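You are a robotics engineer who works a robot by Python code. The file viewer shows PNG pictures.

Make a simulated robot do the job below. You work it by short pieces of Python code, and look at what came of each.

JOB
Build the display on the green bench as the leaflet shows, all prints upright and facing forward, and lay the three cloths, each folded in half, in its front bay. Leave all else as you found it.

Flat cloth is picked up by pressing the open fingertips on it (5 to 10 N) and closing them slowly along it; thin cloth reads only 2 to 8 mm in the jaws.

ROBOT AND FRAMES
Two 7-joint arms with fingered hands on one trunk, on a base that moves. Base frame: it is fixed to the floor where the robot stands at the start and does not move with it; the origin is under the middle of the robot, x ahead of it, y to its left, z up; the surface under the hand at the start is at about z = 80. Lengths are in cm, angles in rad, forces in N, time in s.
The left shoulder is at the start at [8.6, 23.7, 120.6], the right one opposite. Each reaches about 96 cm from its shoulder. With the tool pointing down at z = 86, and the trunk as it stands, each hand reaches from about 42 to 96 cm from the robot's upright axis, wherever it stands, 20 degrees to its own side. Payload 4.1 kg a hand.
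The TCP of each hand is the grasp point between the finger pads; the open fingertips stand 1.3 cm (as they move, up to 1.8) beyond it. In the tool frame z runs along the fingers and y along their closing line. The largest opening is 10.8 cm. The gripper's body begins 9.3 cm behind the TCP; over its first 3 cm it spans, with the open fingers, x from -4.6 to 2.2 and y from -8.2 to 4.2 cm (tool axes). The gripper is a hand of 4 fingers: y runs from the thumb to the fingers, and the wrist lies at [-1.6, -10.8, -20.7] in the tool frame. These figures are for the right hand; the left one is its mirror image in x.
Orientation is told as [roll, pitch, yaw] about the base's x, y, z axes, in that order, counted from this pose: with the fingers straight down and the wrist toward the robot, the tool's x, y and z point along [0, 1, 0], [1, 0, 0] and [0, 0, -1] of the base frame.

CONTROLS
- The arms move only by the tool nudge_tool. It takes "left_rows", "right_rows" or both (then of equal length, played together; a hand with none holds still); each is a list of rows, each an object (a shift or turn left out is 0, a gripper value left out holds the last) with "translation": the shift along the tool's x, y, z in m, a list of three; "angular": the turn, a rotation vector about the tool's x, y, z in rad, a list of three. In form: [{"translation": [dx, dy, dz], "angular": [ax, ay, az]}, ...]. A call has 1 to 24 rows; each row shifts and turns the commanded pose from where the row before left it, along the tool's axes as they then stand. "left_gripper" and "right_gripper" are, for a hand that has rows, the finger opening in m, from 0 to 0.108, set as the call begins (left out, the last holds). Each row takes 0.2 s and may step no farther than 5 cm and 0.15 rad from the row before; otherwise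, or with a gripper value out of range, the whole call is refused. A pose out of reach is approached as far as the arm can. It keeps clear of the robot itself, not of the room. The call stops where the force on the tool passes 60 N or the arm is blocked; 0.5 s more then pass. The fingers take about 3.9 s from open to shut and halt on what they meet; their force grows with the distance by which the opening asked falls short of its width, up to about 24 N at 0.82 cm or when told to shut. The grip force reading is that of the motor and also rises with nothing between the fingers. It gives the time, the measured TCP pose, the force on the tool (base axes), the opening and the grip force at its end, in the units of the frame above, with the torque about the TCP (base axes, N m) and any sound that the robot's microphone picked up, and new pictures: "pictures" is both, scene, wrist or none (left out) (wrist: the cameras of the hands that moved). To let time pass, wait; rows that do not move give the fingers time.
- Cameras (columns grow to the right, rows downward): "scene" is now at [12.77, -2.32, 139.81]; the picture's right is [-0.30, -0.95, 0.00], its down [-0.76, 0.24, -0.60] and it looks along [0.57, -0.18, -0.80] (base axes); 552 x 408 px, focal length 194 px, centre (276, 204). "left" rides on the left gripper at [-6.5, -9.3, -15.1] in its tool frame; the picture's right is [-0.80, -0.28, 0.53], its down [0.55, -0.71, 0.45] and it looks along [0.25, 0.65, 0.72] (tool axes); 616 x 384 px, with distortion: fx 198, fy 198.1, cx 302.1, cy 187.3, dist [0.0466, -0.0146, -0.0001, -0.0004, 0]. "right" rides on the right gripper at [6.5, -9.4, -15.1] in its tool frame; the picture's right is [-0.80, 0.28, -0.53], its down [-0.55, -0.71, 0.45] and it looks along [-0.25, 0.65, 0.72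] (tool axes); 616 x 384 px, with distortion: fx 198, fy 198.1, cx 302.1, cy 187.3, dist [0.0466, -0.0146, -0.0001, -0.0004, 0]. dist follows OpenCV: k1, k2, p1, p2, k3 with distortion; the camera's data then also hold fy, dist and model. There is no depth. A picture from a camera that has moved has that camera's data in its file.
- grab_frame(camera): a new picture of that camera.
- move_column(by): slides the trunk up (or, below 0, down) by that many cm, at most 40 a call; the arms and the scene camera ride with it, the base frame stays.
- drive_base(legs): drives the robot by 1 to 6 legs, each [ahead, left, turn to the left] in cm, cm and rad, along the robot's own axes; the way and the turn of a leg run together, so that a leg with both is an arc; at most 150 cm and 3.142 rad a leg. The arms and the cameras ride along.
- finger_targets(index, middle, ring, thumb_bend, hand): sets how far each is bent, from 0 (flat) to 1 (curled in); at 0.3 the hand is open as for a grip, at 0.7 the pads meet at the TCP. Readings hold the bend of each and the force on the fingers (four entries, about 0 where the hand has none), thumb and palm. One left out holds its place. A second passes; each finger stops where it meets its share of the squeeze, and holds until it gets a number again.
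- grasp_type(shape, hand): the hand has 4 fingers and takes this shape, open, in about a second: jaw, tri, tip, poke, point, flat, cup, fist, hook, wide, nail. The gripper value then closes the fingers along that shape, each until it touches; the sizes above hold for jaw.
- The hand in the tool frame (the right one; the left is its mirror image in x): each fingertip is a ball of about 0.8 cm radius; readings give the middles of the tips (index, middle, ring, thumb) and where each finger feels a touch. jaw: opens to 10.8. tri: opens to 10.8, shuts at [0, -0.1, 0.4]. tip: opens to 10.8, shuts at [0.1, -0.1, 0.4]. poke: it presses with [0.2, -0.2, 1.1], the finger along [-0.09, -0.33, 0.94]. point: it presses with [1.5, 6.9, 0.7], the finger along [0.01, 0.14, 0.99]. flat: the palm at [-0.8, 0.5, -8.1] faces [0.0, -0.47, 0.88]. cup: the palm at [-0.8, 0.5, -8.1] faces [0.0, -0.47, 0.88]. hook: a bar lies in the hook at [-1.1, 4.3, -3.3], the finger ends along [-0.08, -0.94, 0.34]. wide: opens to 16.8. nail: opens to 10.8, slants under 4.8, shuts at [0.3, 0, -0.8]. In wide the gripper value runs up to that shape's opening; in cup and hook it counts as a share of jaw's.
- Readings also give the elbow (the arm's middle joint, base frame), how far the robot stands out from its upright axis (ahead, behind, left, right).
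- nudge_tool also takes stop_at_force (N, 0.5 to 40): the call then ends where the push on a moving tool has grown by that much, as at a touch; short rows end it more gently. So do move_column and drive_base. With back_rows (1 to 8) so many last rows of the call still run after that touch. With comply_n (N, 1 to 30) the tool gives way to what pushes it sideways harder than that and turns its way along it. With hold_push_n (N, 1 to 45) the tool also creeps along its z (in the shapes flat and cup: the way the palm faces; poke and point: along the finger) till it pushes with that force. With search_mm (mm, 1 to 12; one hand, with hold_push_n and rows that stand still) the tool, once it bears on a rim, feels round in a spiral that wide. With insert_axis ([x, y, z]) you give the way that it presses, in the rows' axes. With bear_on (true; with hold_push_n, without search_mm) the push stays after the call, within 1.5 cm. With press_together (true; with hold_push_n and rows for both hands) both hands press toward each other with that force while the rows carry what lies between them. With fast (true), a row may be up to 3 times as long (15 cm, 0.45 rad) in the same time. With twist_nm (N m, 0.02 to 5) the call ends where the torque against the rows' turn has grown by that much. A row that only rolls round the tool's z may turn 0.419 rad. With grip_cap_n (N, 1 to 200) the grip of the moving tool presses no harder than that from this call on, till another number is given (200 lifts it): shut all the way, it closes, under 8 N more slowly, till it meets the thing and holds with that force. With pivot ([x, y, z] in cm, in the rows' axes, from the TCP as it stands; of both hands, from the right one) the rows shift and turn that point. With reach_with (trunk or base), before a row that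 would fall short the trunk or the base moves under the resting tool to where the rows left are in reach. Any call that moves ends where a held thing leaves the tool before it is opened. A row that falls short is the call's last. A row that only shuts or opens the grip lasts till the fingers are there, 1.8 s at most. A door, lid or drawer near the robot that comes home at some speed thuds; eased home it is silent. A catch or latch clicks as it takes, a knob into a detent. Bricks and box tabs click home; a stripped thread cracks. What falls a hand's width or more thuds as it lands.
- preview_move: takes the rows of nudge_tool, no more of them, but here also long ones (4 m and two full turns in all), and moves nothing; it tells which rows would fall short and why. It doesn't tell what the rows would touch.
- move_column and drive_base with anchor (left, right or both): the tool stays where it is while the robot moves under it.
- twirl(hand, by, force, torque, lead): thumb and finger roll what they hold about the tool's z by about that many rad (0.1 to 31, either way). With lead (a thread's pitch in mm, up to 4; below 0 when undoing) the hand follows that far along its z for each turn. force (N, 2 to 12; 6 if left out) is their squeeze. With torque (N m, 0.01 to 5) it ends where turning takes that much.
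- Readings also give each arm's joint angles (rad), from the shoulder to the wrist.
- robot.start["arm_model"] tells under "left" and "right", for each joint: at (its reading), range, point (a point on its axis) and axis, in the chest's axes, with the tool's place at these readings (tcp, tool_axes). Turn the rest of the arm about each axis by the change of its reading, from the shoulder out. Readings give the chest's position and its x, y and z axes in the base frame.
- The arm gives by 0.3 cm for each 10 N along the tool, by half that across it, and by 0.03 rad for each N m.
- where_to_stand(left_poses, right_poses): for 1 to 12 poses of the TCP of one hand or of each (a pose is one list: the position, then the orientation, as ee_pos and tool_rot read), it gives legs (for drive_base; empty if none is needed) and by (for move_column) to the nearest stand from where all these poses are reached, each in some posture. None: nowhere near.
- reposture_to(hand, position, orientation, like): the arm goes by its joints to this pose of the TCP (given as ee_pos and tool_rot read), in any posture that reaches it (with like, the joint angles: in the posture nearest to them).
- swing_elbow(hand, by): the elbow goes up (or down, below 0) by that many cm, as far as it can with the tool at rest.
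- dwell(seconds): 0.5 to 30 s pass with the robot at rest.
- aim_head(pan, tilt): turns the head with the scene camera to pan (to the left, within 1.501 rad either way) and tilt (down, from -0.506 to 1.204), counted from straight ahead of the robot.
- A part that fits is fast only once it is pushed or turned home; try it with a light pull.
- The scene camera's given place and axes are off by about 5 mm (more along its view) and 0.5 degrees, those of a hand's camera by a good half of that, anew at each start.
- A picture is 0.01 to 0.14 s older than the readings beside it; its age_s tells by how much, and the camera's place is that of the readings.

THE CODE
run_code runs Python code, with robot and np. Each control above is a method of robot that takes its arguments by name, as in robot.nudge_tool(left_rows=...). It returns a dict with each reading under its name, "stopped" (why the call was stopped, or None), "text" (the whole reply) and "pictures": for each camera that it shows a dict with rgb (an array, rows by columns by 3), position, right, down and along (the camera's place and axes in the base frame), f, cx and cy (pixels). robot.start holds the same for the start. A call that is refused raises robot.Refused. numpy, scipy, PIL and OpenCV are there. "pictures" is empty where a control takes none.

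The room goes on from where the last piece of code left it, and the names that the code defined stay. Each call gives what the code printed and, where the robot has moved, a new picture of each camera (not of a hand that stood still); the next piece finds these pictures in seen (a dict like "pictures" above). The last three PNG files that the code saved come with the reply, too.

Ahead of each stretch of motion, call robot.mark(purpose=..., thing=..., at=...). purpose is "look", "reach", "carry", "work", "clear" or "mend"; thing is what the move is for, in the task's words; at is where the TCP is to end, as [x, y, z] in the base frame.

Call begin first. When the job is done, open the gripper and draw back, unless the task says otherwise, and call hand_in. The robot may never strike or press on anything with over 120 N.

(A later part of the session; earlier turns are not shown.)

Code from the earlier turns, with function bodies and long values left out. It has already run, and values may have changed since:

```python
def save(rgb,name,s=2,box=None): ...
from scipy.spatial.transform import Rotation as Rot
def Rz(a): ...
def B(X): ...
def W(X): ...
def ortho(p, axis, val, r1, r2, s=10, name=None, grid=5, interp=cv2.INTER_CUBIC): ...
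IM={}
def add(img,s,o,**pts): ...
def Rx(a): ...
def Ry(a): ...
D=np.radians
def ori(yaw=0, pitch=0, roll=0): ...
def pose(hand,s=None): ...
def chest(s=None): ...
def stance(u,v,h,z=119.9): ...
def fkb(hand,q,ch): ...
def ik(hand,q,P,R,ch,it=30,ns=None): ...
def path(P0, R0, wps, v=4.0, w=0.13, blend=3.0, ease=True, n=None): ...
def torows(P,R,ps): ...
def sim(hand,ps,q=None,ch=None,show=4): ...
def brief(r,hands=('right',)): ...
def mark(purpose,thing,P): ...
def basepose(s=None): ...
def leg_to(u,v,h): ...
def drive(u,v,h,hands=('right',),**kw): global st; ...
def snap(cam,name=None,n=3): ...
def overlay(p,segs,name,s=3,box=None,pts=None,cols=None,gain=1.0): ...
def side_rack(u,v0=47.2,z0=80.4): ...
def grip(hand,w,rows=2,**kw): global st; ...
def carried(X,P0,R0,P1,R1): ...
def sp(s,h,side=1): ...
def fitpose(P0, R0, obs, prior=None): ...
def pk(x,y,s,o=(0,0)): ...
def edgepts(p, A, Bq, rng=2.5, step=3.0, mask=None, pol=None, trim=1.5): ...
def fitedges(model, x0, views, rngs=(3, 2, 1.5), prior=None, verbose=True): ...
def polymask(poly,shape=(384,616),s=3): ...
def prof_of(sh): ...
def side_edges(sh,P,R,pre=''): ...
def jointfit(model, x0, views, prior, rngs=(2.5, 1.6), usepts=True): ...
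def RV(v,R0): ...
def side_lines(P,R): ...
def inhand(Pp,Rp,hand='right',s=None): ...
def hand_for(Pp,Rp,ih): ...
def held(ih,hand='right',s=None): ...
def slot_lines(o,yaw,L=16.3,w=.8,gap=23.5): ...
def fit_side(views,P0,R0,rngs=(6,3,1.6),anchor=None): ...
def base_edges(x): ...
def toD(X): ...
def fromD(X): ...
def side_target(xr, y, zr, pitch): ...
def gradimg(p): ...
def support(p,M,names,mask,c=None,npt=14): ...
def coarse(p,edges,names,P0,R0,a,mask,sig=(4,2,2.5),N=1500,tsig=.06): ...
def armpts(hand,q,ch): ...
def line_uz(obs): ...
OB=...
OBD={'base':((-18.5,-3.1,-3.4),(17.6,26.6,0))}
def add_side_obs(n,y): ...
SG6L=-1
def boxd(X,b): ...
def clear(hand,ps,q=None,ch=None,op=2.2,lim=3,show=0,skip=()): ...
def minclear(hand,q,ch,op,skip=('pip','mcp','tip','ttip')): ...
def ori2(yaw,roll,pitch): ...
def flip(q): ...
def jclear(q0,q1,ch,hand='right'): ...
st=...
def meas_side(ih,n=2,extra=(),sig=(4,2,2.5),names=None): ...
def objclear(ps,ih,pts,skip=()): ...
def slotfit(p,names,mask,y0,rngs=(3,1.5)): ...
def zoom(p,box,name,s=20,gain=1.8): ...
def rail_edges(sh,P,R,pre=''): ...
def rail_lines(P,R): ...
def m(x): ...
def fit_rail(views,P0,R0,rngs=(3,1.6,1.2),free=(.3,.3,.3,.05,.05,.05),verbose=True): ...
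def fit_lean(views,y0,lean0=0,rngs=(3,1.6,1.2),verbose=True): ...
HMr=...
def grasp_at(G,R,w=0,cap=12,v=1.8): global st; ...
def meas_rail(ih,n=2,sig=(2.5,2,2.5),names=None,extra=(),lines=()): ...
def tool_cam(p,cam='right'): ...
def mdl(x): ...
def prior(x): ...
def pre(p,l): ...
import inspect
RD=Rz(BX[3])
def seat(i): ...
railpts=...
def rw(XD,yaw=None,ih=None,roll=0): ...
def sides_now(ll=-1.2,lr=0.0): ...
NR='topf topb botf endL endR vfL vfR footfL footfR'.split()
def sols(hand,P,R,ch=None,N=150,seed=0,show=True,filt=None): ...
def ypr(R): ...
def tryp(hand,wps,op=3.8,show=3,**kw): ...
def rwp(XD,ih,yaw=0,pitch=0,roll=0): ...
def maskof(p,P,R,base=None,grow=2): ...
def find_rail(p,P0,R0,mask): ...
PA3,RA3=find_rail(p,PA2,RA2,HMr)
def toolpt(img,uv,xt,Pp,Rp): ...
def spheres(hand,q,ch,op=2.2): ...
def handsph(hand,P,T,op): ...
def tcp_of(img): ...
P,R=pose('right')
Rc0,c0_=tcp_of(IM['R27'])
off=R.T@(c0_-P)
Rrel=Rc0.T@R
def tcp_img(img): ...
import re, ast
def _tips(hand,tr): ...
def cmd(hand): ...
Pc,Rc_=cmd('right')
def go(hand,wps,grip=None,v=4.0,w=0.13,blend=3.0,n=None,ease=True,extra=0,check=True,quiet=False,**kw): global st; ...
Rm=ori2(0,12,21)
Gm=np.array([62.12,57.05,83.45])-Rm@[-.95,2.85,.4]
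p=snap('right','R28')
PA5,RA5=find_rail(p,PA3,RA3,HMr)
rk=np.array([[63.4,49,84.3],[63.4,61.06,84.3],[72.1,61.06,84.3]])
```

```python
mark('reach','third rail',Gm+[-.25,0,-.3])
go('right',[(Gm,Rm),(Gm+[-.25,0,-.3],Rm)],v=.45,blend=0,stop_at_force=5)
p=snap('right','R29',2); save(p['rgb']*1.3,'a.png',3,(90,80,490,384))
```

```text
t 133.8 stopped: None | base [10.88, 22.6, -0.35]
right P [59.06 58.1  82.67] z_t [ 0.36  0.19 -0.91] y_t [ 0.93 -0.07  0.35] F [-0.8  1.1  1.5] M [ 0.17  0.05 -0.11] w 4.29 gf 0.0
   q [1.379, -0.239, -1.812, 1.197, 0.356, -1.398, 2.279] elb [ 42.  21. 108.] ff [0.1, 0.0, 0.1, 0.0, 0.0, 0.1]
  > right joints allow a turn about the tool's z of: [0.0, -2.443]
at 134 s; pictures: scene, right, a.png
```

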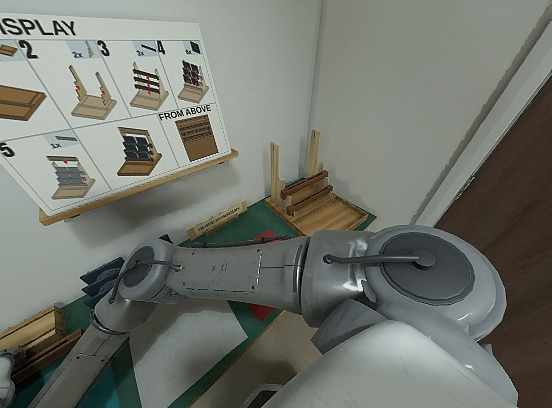

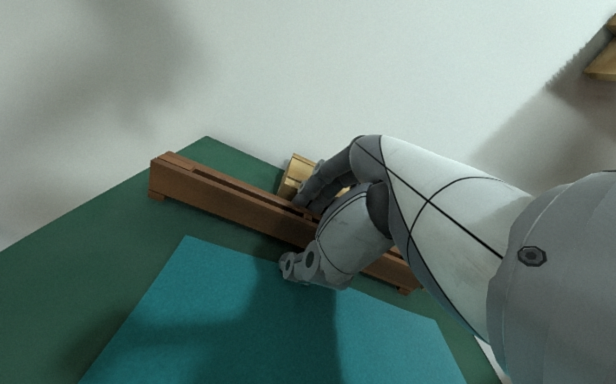

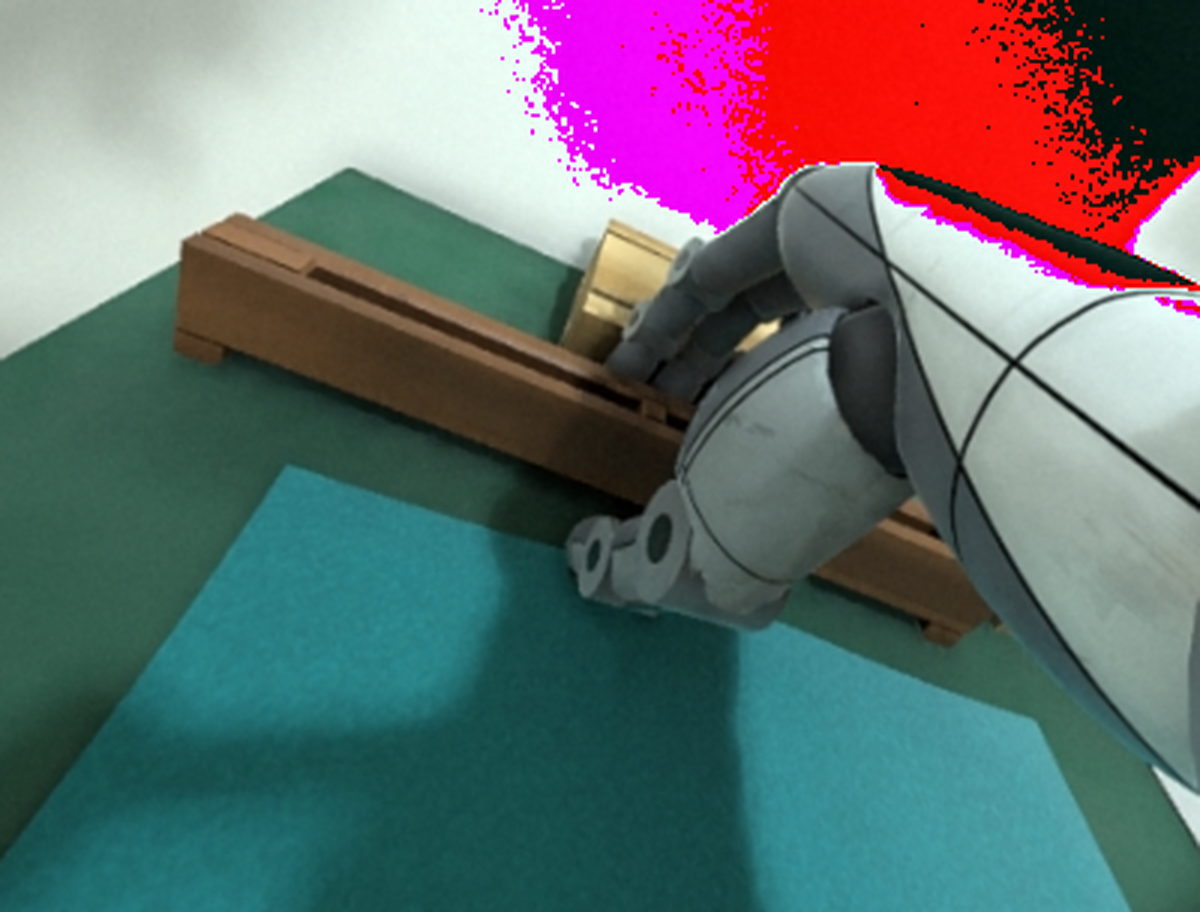

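```python
Pc,Rc_=cmd('right')
go('right',[(Pc+[.28,0,.05],Rc_)],n=5,grip=0,extra=3,grip_cap_n=12); print(st['right_fingertips'])
P,R=pose('right'); Rt_=Ry(-D(20))
ih3,p=meas_rail(inhand(np.array([58.95,57.86,80])+Rt_@[1.11,0,3.7],Rt_),names=NR,sig=(2,8,2)); print(ih3[0],ypr(hand_for(np.zeros(3),RD,ih3)[1]))
```

```text
t 137.1 stopped: None | base [10.88, 22.6, -0.35]
right P [59.26 58.1  82.67] z_t [ 0.36  0.19 -0.91] y_t [ 0.93 -0.07  0.35] F [-1.8  0.2 -0.4] M [ 0.34 -0.18 -0.14] w 2.07 gf 11.9
   q [1.379, -0.239, -1.812, 1.192, 0.356, -1.393, 2.278] elb [ 42.  21. 108.] ff [5.5, 3.8, 0.0, 0.0, 9.7, 0.0]
  > left_mean force: [0.76, 0.84, 0.03]
  > right_mean force: [-1.63, 0.72, -0.39]
  > right_touch: [[0.78, 1.17, 0.22], [-0.96, 1.34, 0.42], -, [0.03, -0.97, 0.26]]
  > right joints allow a turn about the tool's z of: [0.0, -2.443]
[[0.89, 1.67, 0.48], [-0.95, 1.85, 0.36], [-2.74, 2.18, -0.1], [-0.04, -1.57, 0.27]]
r:topf(68) +0.0 r:topb(48) -0.1 r:botf(58) +0.1 r:endL(9) +0.2 r:vfL(9) +0.3 r:vfR(5) -0.1 r:footfL(5) -0.3 r:footfR(3) +0.2
d [ 0.17 -0.05 -0.04] [-0.    2.02  0.26] sd [0.02 0.04 0.02] [0.18 0.23 0.19]
underside at sides L [ -0.67 120.51  -1.84] R [ 1.46 97.01 -2.2 ] rot [  1.71 -18.84   4.99] [[0.89, 1.67, 0.48], [-0.95, 1.85, 0.36], [-2.74, 2.18, -0.1], [-0.04, -1.57, 0.27]]
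[-0.07  0.21 -1.32] [-9.   1.8 10.2]
at 137 s; pictures: scene, right, a.png
```

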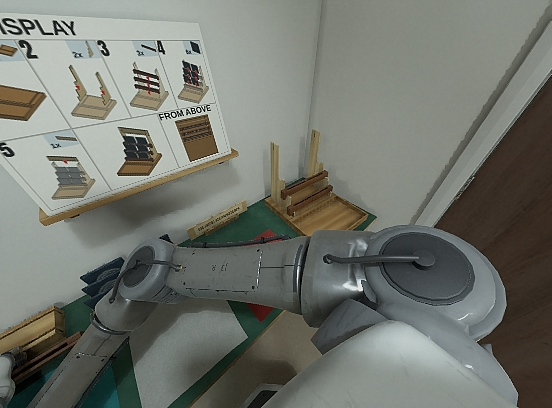

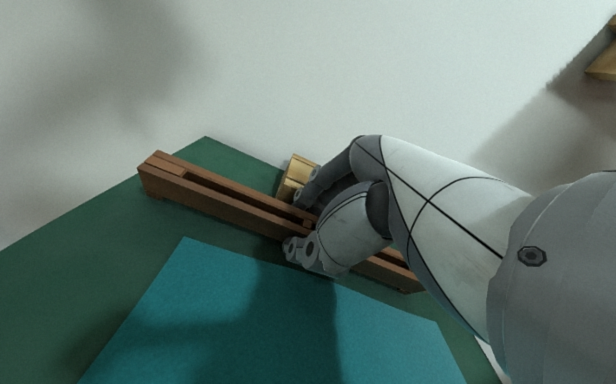

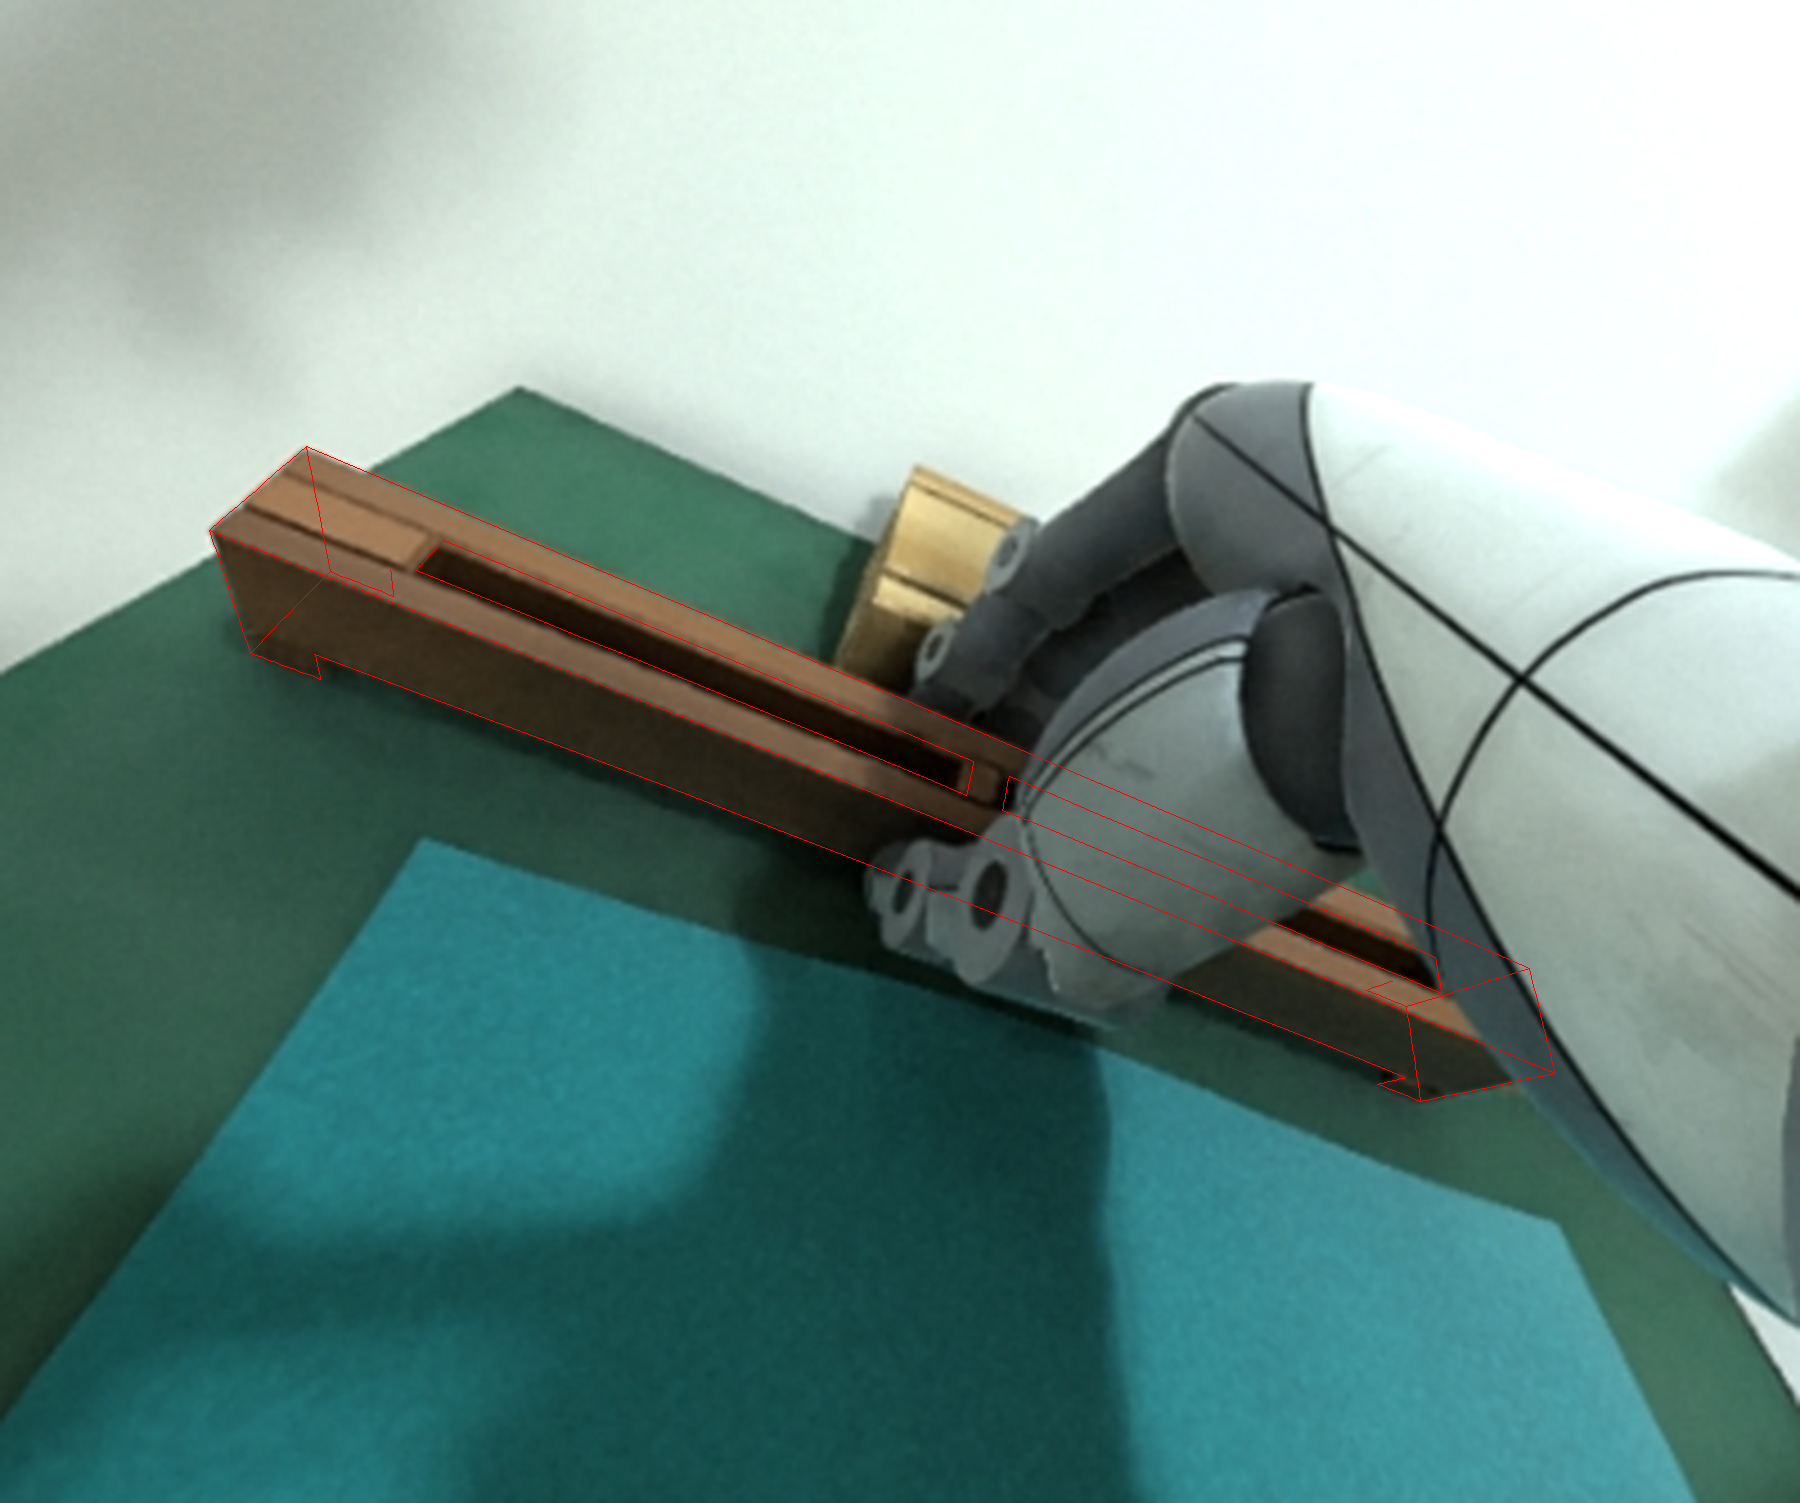

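```python
OB['coasters']=((61.8,16,80),(73.5,40.5,90.9)); OB['crack']=((60.3,15.5,80),(73.5,42.7,83))
Pr,Rr=held(ih3); print(Pr)
wpsC=[hand_for(Pr+[-1.2,0,4.5],Ry(-D(17)),ih3),hand_for([55,50,95],Ry(-D(10)),ih3),hand_for([57,25,99.5],Ry(-D(3)),ih3),hand_for([57.5,0,103],Rz(D(-2)),ih3),rwp([4,24,21],ih3),rwp([9,11.8,20.2],ih3)]
P,R=cmd('right'); ps=path(P,R,wpsC,v=4.9,n=24); rows=torows(P,R,ps); print(max(np.linalg.norm(r_['translation']) for r_ in rows))
clear('right',ps,op=2.2,show=4); objclear(ps,ih3,railpts,skip=('table',)); print(robot.preview_move(right_rows=rows)['text'].split('\n')[0])
```

```text
[58.98 57.77 83.94]
0.04808897271044143
3 [55.4 50.6 93.1] [ 1.46  0.04 -1.57  1.73  0.52 -1.66  2.2 ] elb [ 47.  13. 114.] err 0.0
7 [56.4 32.  97. ] [ 1.38  0.54 -1.49  2.22  0.57 -1.66  2.12] elb [ 49.  -6. 117.] err 0.0
11 [57.1 13.  99.9] [ 1.27  1.1  -1.4   2.47  0.65 -1.41  1.92] elb [ 39. -25. 121.] err 0.0
15 [ 57.2  -6.1 102. ] [ 0.94  1.61 -1.09  2.43  0.84 -1.01  1.52] elb [ 22. -35. 126.] err 0.0
19 [ 56.9 -25.3 103. ] [ 0.85  1.92 -1.13  2.15  1.24 -0.56  1.01] elb [ 12. -35. 132.] err 0.0
23 [ 60.9 -39.2 102.3] [ 0.89  1.8  -1.13  1.65  1.81 -0.61  0.3 ] elb [ 16. -35. 130.] err 0.0
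rows 24 ikerr 0.0 [(('dip', 'siderack'), (1.4, 0)), (('tip', 'siderack'), (1.8, 0)), (('pip', 'sLd'), (1.9, 20)), (('mid', 'siderack'), (2.1, 0)), (('mid', 'sLd'), (2.3, 20)), (('ttip', 'table'), (2.5, 0)), (('prox', 'sLd'), (2.7, 20)), (('dip', 'sLd'), (2.7, 20)), (('pip', 'siderack'), (3.0, 0))]
obj [('sLd', (1.4, 23)), ('sRd', (1.4, 23)), ('crack', (1.6, 0)), ('sLc', (1.9, 23)), ('sRc', (1.9, 23)), ('siderack', (2.8, 0)), ('coasters', (3.4, 2))]
every row is in reach
at 137 s; pictures: scene
```

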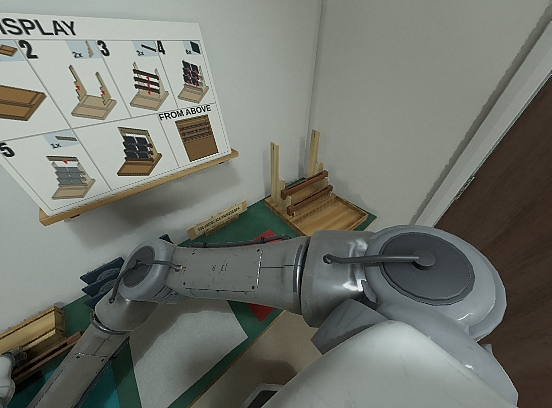

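```python
wpsC[-2]=rwp([3.2,24,21],ih3); wpsC[-1]=rwp([8.4,11.8,20.2],ih3)
mark('carry','third rail',wpsC[-1][0])
go('right',wpsC,v=4.9,n=24)
ih3b,p=meas_rail(ih3,names=NR,lines=sides_now(-.24,0)[2:],sig=(3,3,4)); IM['R30']=p
```

```text
t 143.1 stopped: None | base [10.88, 22.6, -0.35]
right P [ 60.34 -39.22 102.26] z_t [ 0.06  0.16 -0.98] y_t [ 0.99 -0.16  0.03] F [-2.   1.3 -1. ] M [ 0.03 -0.28 -0.22] w 2.0 gf 11.8
   q [1.131, 1.841, -1.4, 1.707, 1.791, -0.572, 0.326] elb [ 15. -36. 131.] ff [5.9, 4.0, 0.0, 0.0, 9.8, 0.1]
  > right_touch: [[0.9, 1.08, 0.26], [-1.02, 1.27, 0.41], -, [-0.01, -0.95, 0.36]]
  > right joints allow a turn about the tool's z of: [2.967, -1.571]
r:topf(54) +0.0 r:topb(42) -0.0 r:botf(58) +0.1 r:endL(8) +0.2 r:vfL(9) +0.3 r:vfR(6) -0.0 r:footfL(5) -0.3 r:footfR(3) +0.2
d [-0.01 -0.07 -0.05] [0.29 0.31 0.06] sd [0.02 0.04 0.03] [0.24 0.24 0.12]
underside at sides L [ 8.59 23.58 17.49] R [ 8.29 -0.02 17.42] rot [ 0.15 -0.39 -0.74] [[0.89, 1.67, 0.48], [-0.97, 1.84, 0.42], [-2.74, 2.18, -0.1], [-0.04, -1.57, 0.27]]
at 143 s; pictures: scene, right, a.png
```

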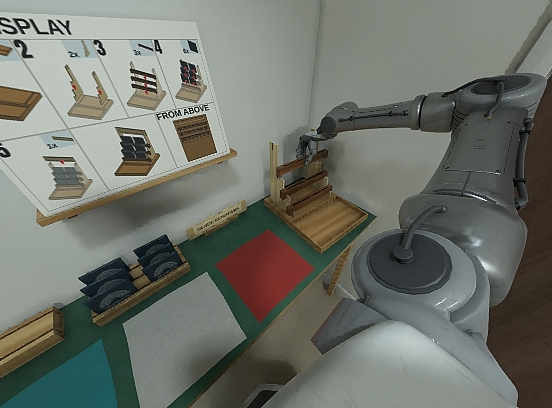

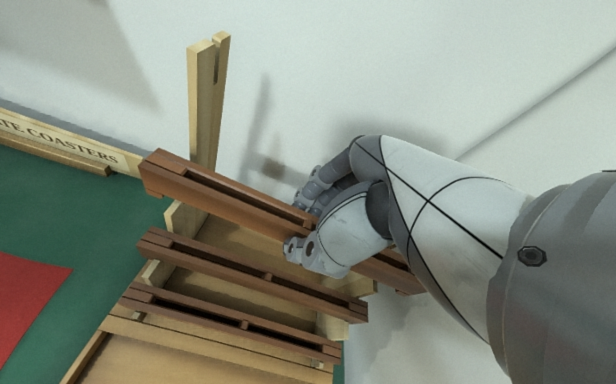

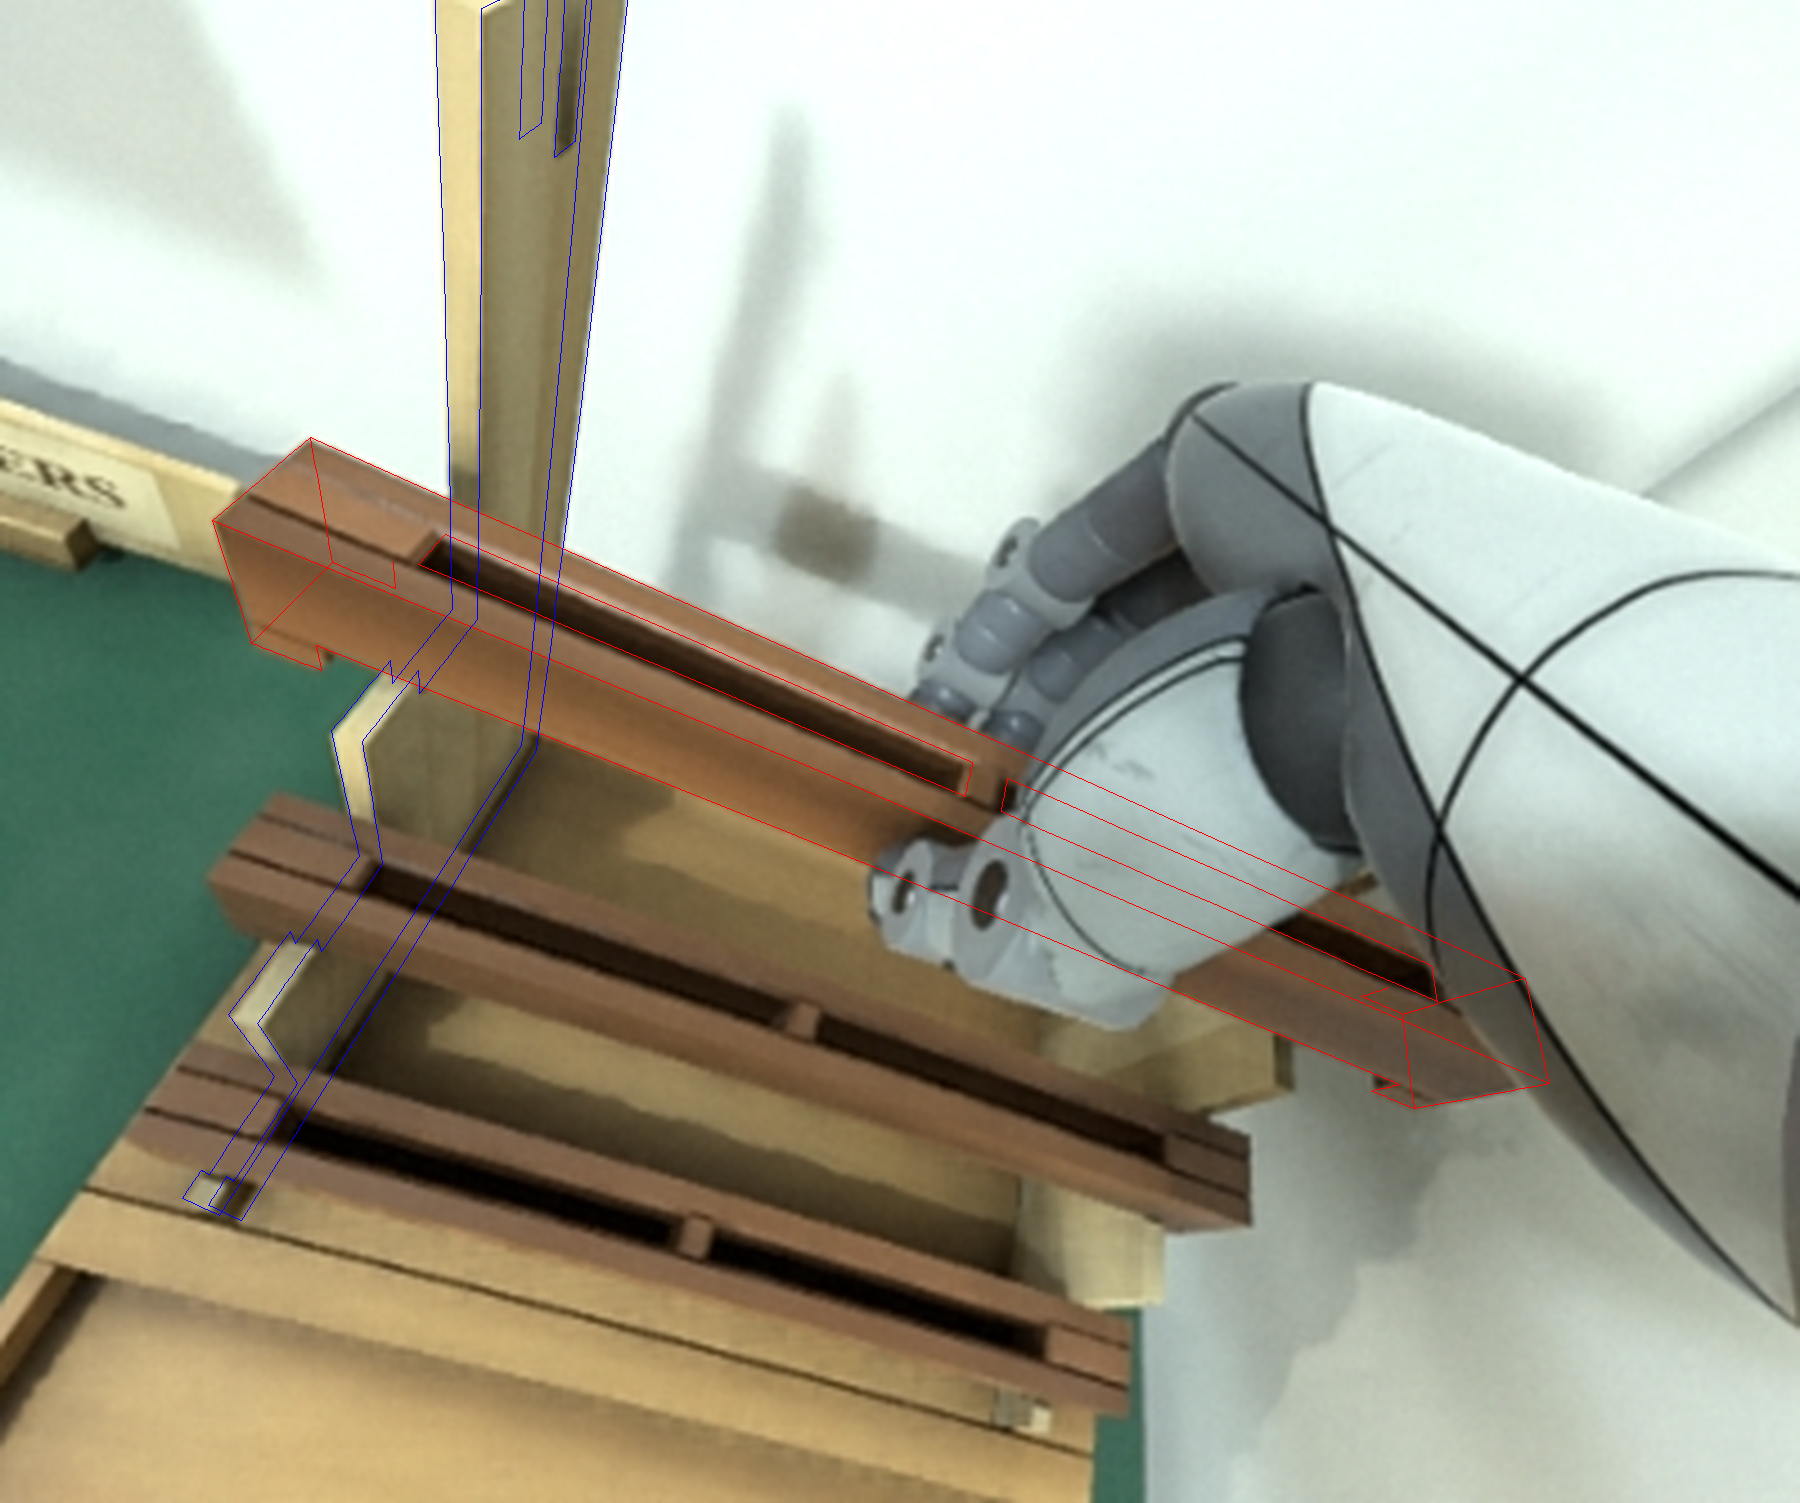

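```python
ih=ih3b
wps=[rwp([10.32,11.85,18.6],ih,yaw=.4,roll=.3),rwp([10.32,11.85,16.05],ih,yaw=.4,roll=.3)]
mark('carry','third rail',wps[-1][0]+[0,0,.5])
go('right',wps,v=.45,blend=.25,stop_at_force=5)
ih3c,p=meas_rail(ih,names=NR,sig=(1,1,2)); IM['R31']=p
```

```text
t 146.4 stopped: stopped in row 14 (right hand): the force on the tool changed by as much as was asked; the commanded pose now lies on the row's line, as far along as the tool got | base [10.88, 22.6, -0.35]
right P [ 62.24 -39.3   98.65] z_t [ 0.05  0.17 -0.98] y_t [ 0.99 -0.14  0.03] F [-0.6  1.4  1.6] M [ 0.04 -0.04 -0.18] w 1.92 gf 11.7
   q [1.164, 1.761, -1.496, 1.632, 1.819, -0.513, 0.274] elb [ 18. -36. 130.] ff [5.7, 4.0, 0.0, 0.0, 10.0, 0.1]
  > right_touch: [[0.88, 1.15, 0.37], [-1.0, 1.21, 0.43], -, [-0.02, -0.98, 0.28]]
  > right joints allow a turn about the tool's z of: [0.0, 0.0]
  > stopped in row 14 (right hand): the force on the tool changed by as much as was asked; the commanded pose now lies on the row's line, as far along as the tool got
r:topf(55) -0.0 r:topb(45) -0.1 r:botf(50) +0.1 r:endL(8) +0.1 r:vfL(9) +0.1 r:vfR(6) -0.0 r:footfL(4) -0.2
d [ 0.   -0.03  0.1 ] [-0.24  0.15  0.19] sd [0.02 0.04 0.03] [0.23 0.24 0.12]
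underside at sides L [10.21 23.65 13.93] R [10.39  0.05 13.72] rot [0.51 0.26 0.44] [[0.87, 1.59, 0.41], [-0.97, 1.84, 0.42], [-2.74, 2.18, -0.1], [-0.04, -1.57, 0.27]]
at 146 s; pictures: scene, right, a.png
```

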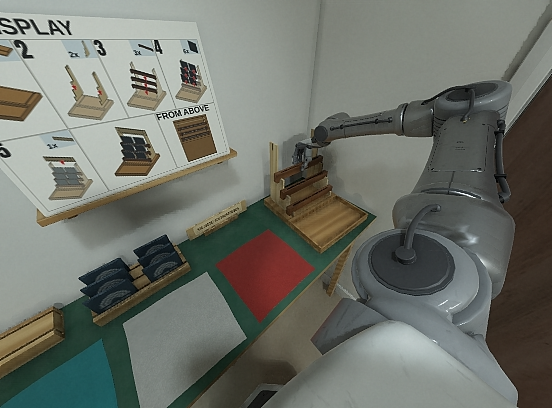

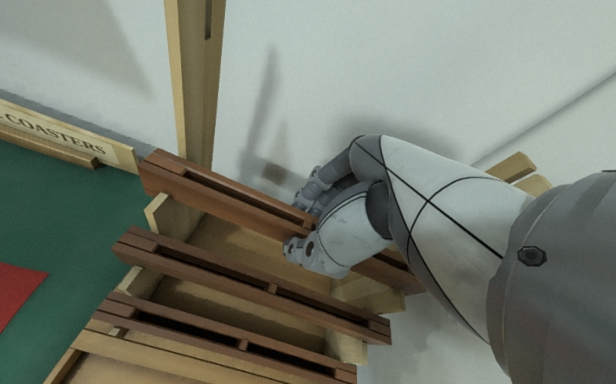

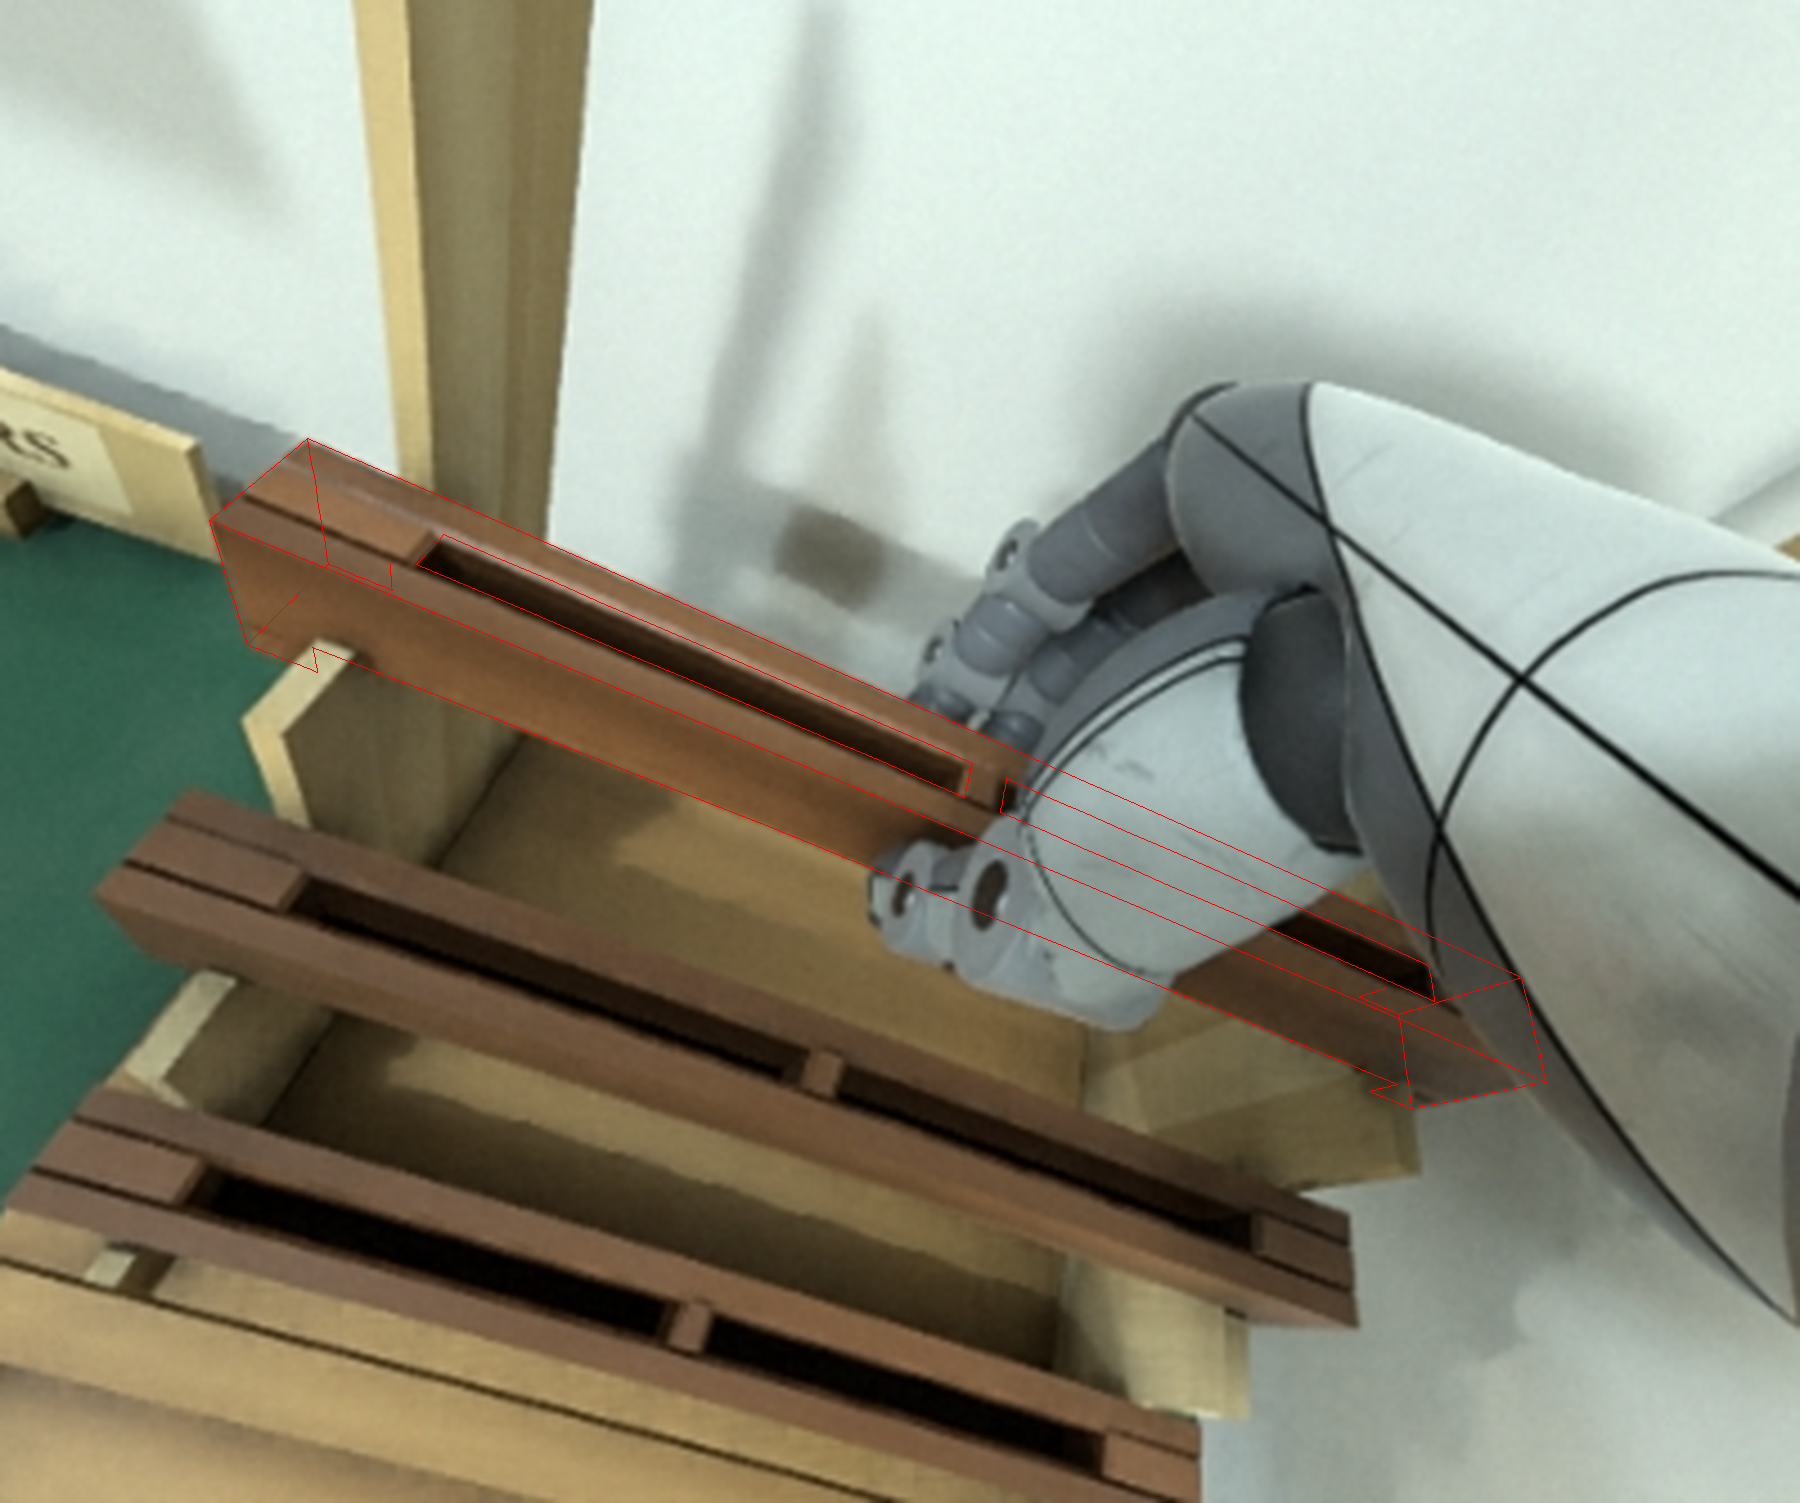

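```python
OBD['rail3']=((9.1,-1.8,12.9),(11.5,25.4,16.65))
IM['Lh6']=snap('left'); IM['S9']=snap('scene')
def tile(keys,name,s=1.5,gain=1.5):
    ims=[np.clip(255*(np.asarray(IM[k]['rgb'],float)/255*gain)**.9,0,255).astype(np.uint8)[:384,:616] for k in keys]
    ims=[np.pad(i,((0,384-i.shape[0]),(0,616-i.shape[1]),(0,0))) for i in ims]
    if len(ims)%2: ims.append(ims[0]*0)
    save(np.vstack([np.hstack(ims[i:i+2]) for i in range(0,len(ims),2)]),name,s)
tile(['R0','R1','R13','Lh0','Lh1','Lh6'],'a.png',1.4)
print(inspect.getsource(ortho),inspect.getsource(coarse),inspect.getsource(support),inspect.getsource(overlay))
```

```text
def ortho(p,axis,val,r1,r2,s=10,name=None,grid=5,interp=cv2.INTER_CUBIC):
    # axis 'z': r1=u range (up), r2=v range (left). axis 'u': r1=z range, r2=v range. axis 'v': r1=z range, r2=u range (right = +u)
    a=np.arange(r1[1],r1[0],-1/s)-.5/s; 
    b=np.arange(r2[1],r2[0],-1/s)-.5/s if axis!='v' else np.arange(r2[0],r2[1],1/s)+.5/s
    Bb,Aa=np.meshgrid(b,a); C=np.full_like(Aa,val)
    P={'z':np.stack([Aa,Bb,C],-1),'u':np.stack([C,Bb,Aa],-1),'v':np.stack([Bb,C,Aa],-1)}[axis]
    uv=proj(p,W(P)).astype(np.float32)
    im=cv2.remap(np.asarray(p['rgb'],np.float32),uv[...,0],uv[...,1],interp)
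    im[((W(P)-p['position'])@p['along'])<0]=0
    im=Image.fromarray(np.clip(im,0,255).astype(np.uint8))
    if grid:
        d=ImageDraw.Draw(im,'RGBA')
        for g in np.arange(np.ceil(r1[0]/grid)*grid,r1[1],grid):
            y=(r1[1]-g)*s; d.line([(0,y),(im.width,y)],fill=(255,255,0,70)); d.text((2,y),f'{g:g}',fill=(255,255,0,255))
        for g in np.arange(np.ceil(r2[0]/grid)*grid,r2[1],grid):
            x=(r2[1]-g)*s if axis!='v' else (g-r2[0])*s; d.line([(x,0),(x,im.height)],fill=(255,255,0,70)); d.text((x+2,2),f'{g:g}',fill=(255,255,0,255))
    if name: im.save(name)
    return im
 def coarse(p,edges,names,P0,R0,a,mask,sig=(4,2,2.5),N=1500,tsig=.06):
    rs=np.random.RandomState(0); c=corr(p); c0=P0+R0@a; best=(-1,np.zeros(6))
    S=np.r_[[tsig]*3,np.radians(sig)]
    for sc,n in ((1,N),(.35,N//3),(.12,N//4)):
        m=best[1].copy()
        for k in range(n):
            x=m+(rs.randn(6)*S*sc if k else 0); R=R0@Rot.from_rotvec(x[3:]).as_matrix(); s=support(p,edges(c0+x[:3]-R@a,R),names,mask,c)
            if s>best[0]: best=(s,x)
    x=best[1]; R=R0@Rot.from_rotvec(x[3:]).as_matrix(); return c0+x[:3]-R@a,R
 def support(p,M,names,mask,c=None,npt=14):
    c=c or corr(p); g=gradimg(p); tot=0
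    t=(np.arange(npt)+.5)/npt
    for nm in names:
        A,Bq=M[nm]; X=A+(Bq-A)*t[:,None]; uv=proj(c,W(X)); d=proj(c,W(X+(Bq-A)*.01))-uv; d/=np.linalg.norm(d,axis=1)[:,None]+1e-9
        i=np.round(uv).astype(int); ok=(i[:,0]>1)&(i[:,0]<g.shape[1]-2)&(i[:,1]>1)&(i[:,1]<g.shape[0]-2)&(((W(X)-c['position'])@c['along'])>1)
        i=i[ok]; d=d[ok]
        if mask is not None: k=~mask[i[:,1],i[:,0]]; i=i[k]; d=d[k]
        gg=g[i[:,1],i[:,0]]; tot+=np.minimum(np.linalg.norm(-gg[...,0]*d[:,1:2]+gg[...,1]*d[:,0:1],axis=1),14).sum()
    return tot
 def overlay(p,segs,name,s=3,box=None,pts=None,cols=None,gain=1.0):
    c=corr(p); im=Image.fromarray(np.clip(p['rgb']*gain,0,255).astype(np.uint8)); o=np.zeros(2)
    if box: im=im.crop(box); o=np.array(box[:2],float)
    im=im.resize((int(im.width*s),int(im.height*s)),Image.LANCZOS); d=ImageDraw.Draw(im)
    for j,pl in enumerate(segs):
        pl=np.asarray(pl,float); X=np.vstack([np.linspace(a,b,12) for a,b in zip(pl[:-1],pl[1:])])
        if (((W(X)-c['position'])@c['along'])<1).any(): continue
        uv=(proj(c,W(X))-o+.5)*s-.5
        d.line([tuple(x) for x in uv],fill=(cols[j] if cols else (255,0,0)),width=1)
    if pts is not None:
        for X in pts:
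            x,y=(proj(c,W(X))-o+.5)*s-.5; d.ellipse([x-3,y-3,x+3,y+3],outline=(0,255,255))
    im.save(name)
at 146 s; pictures: a.png
```

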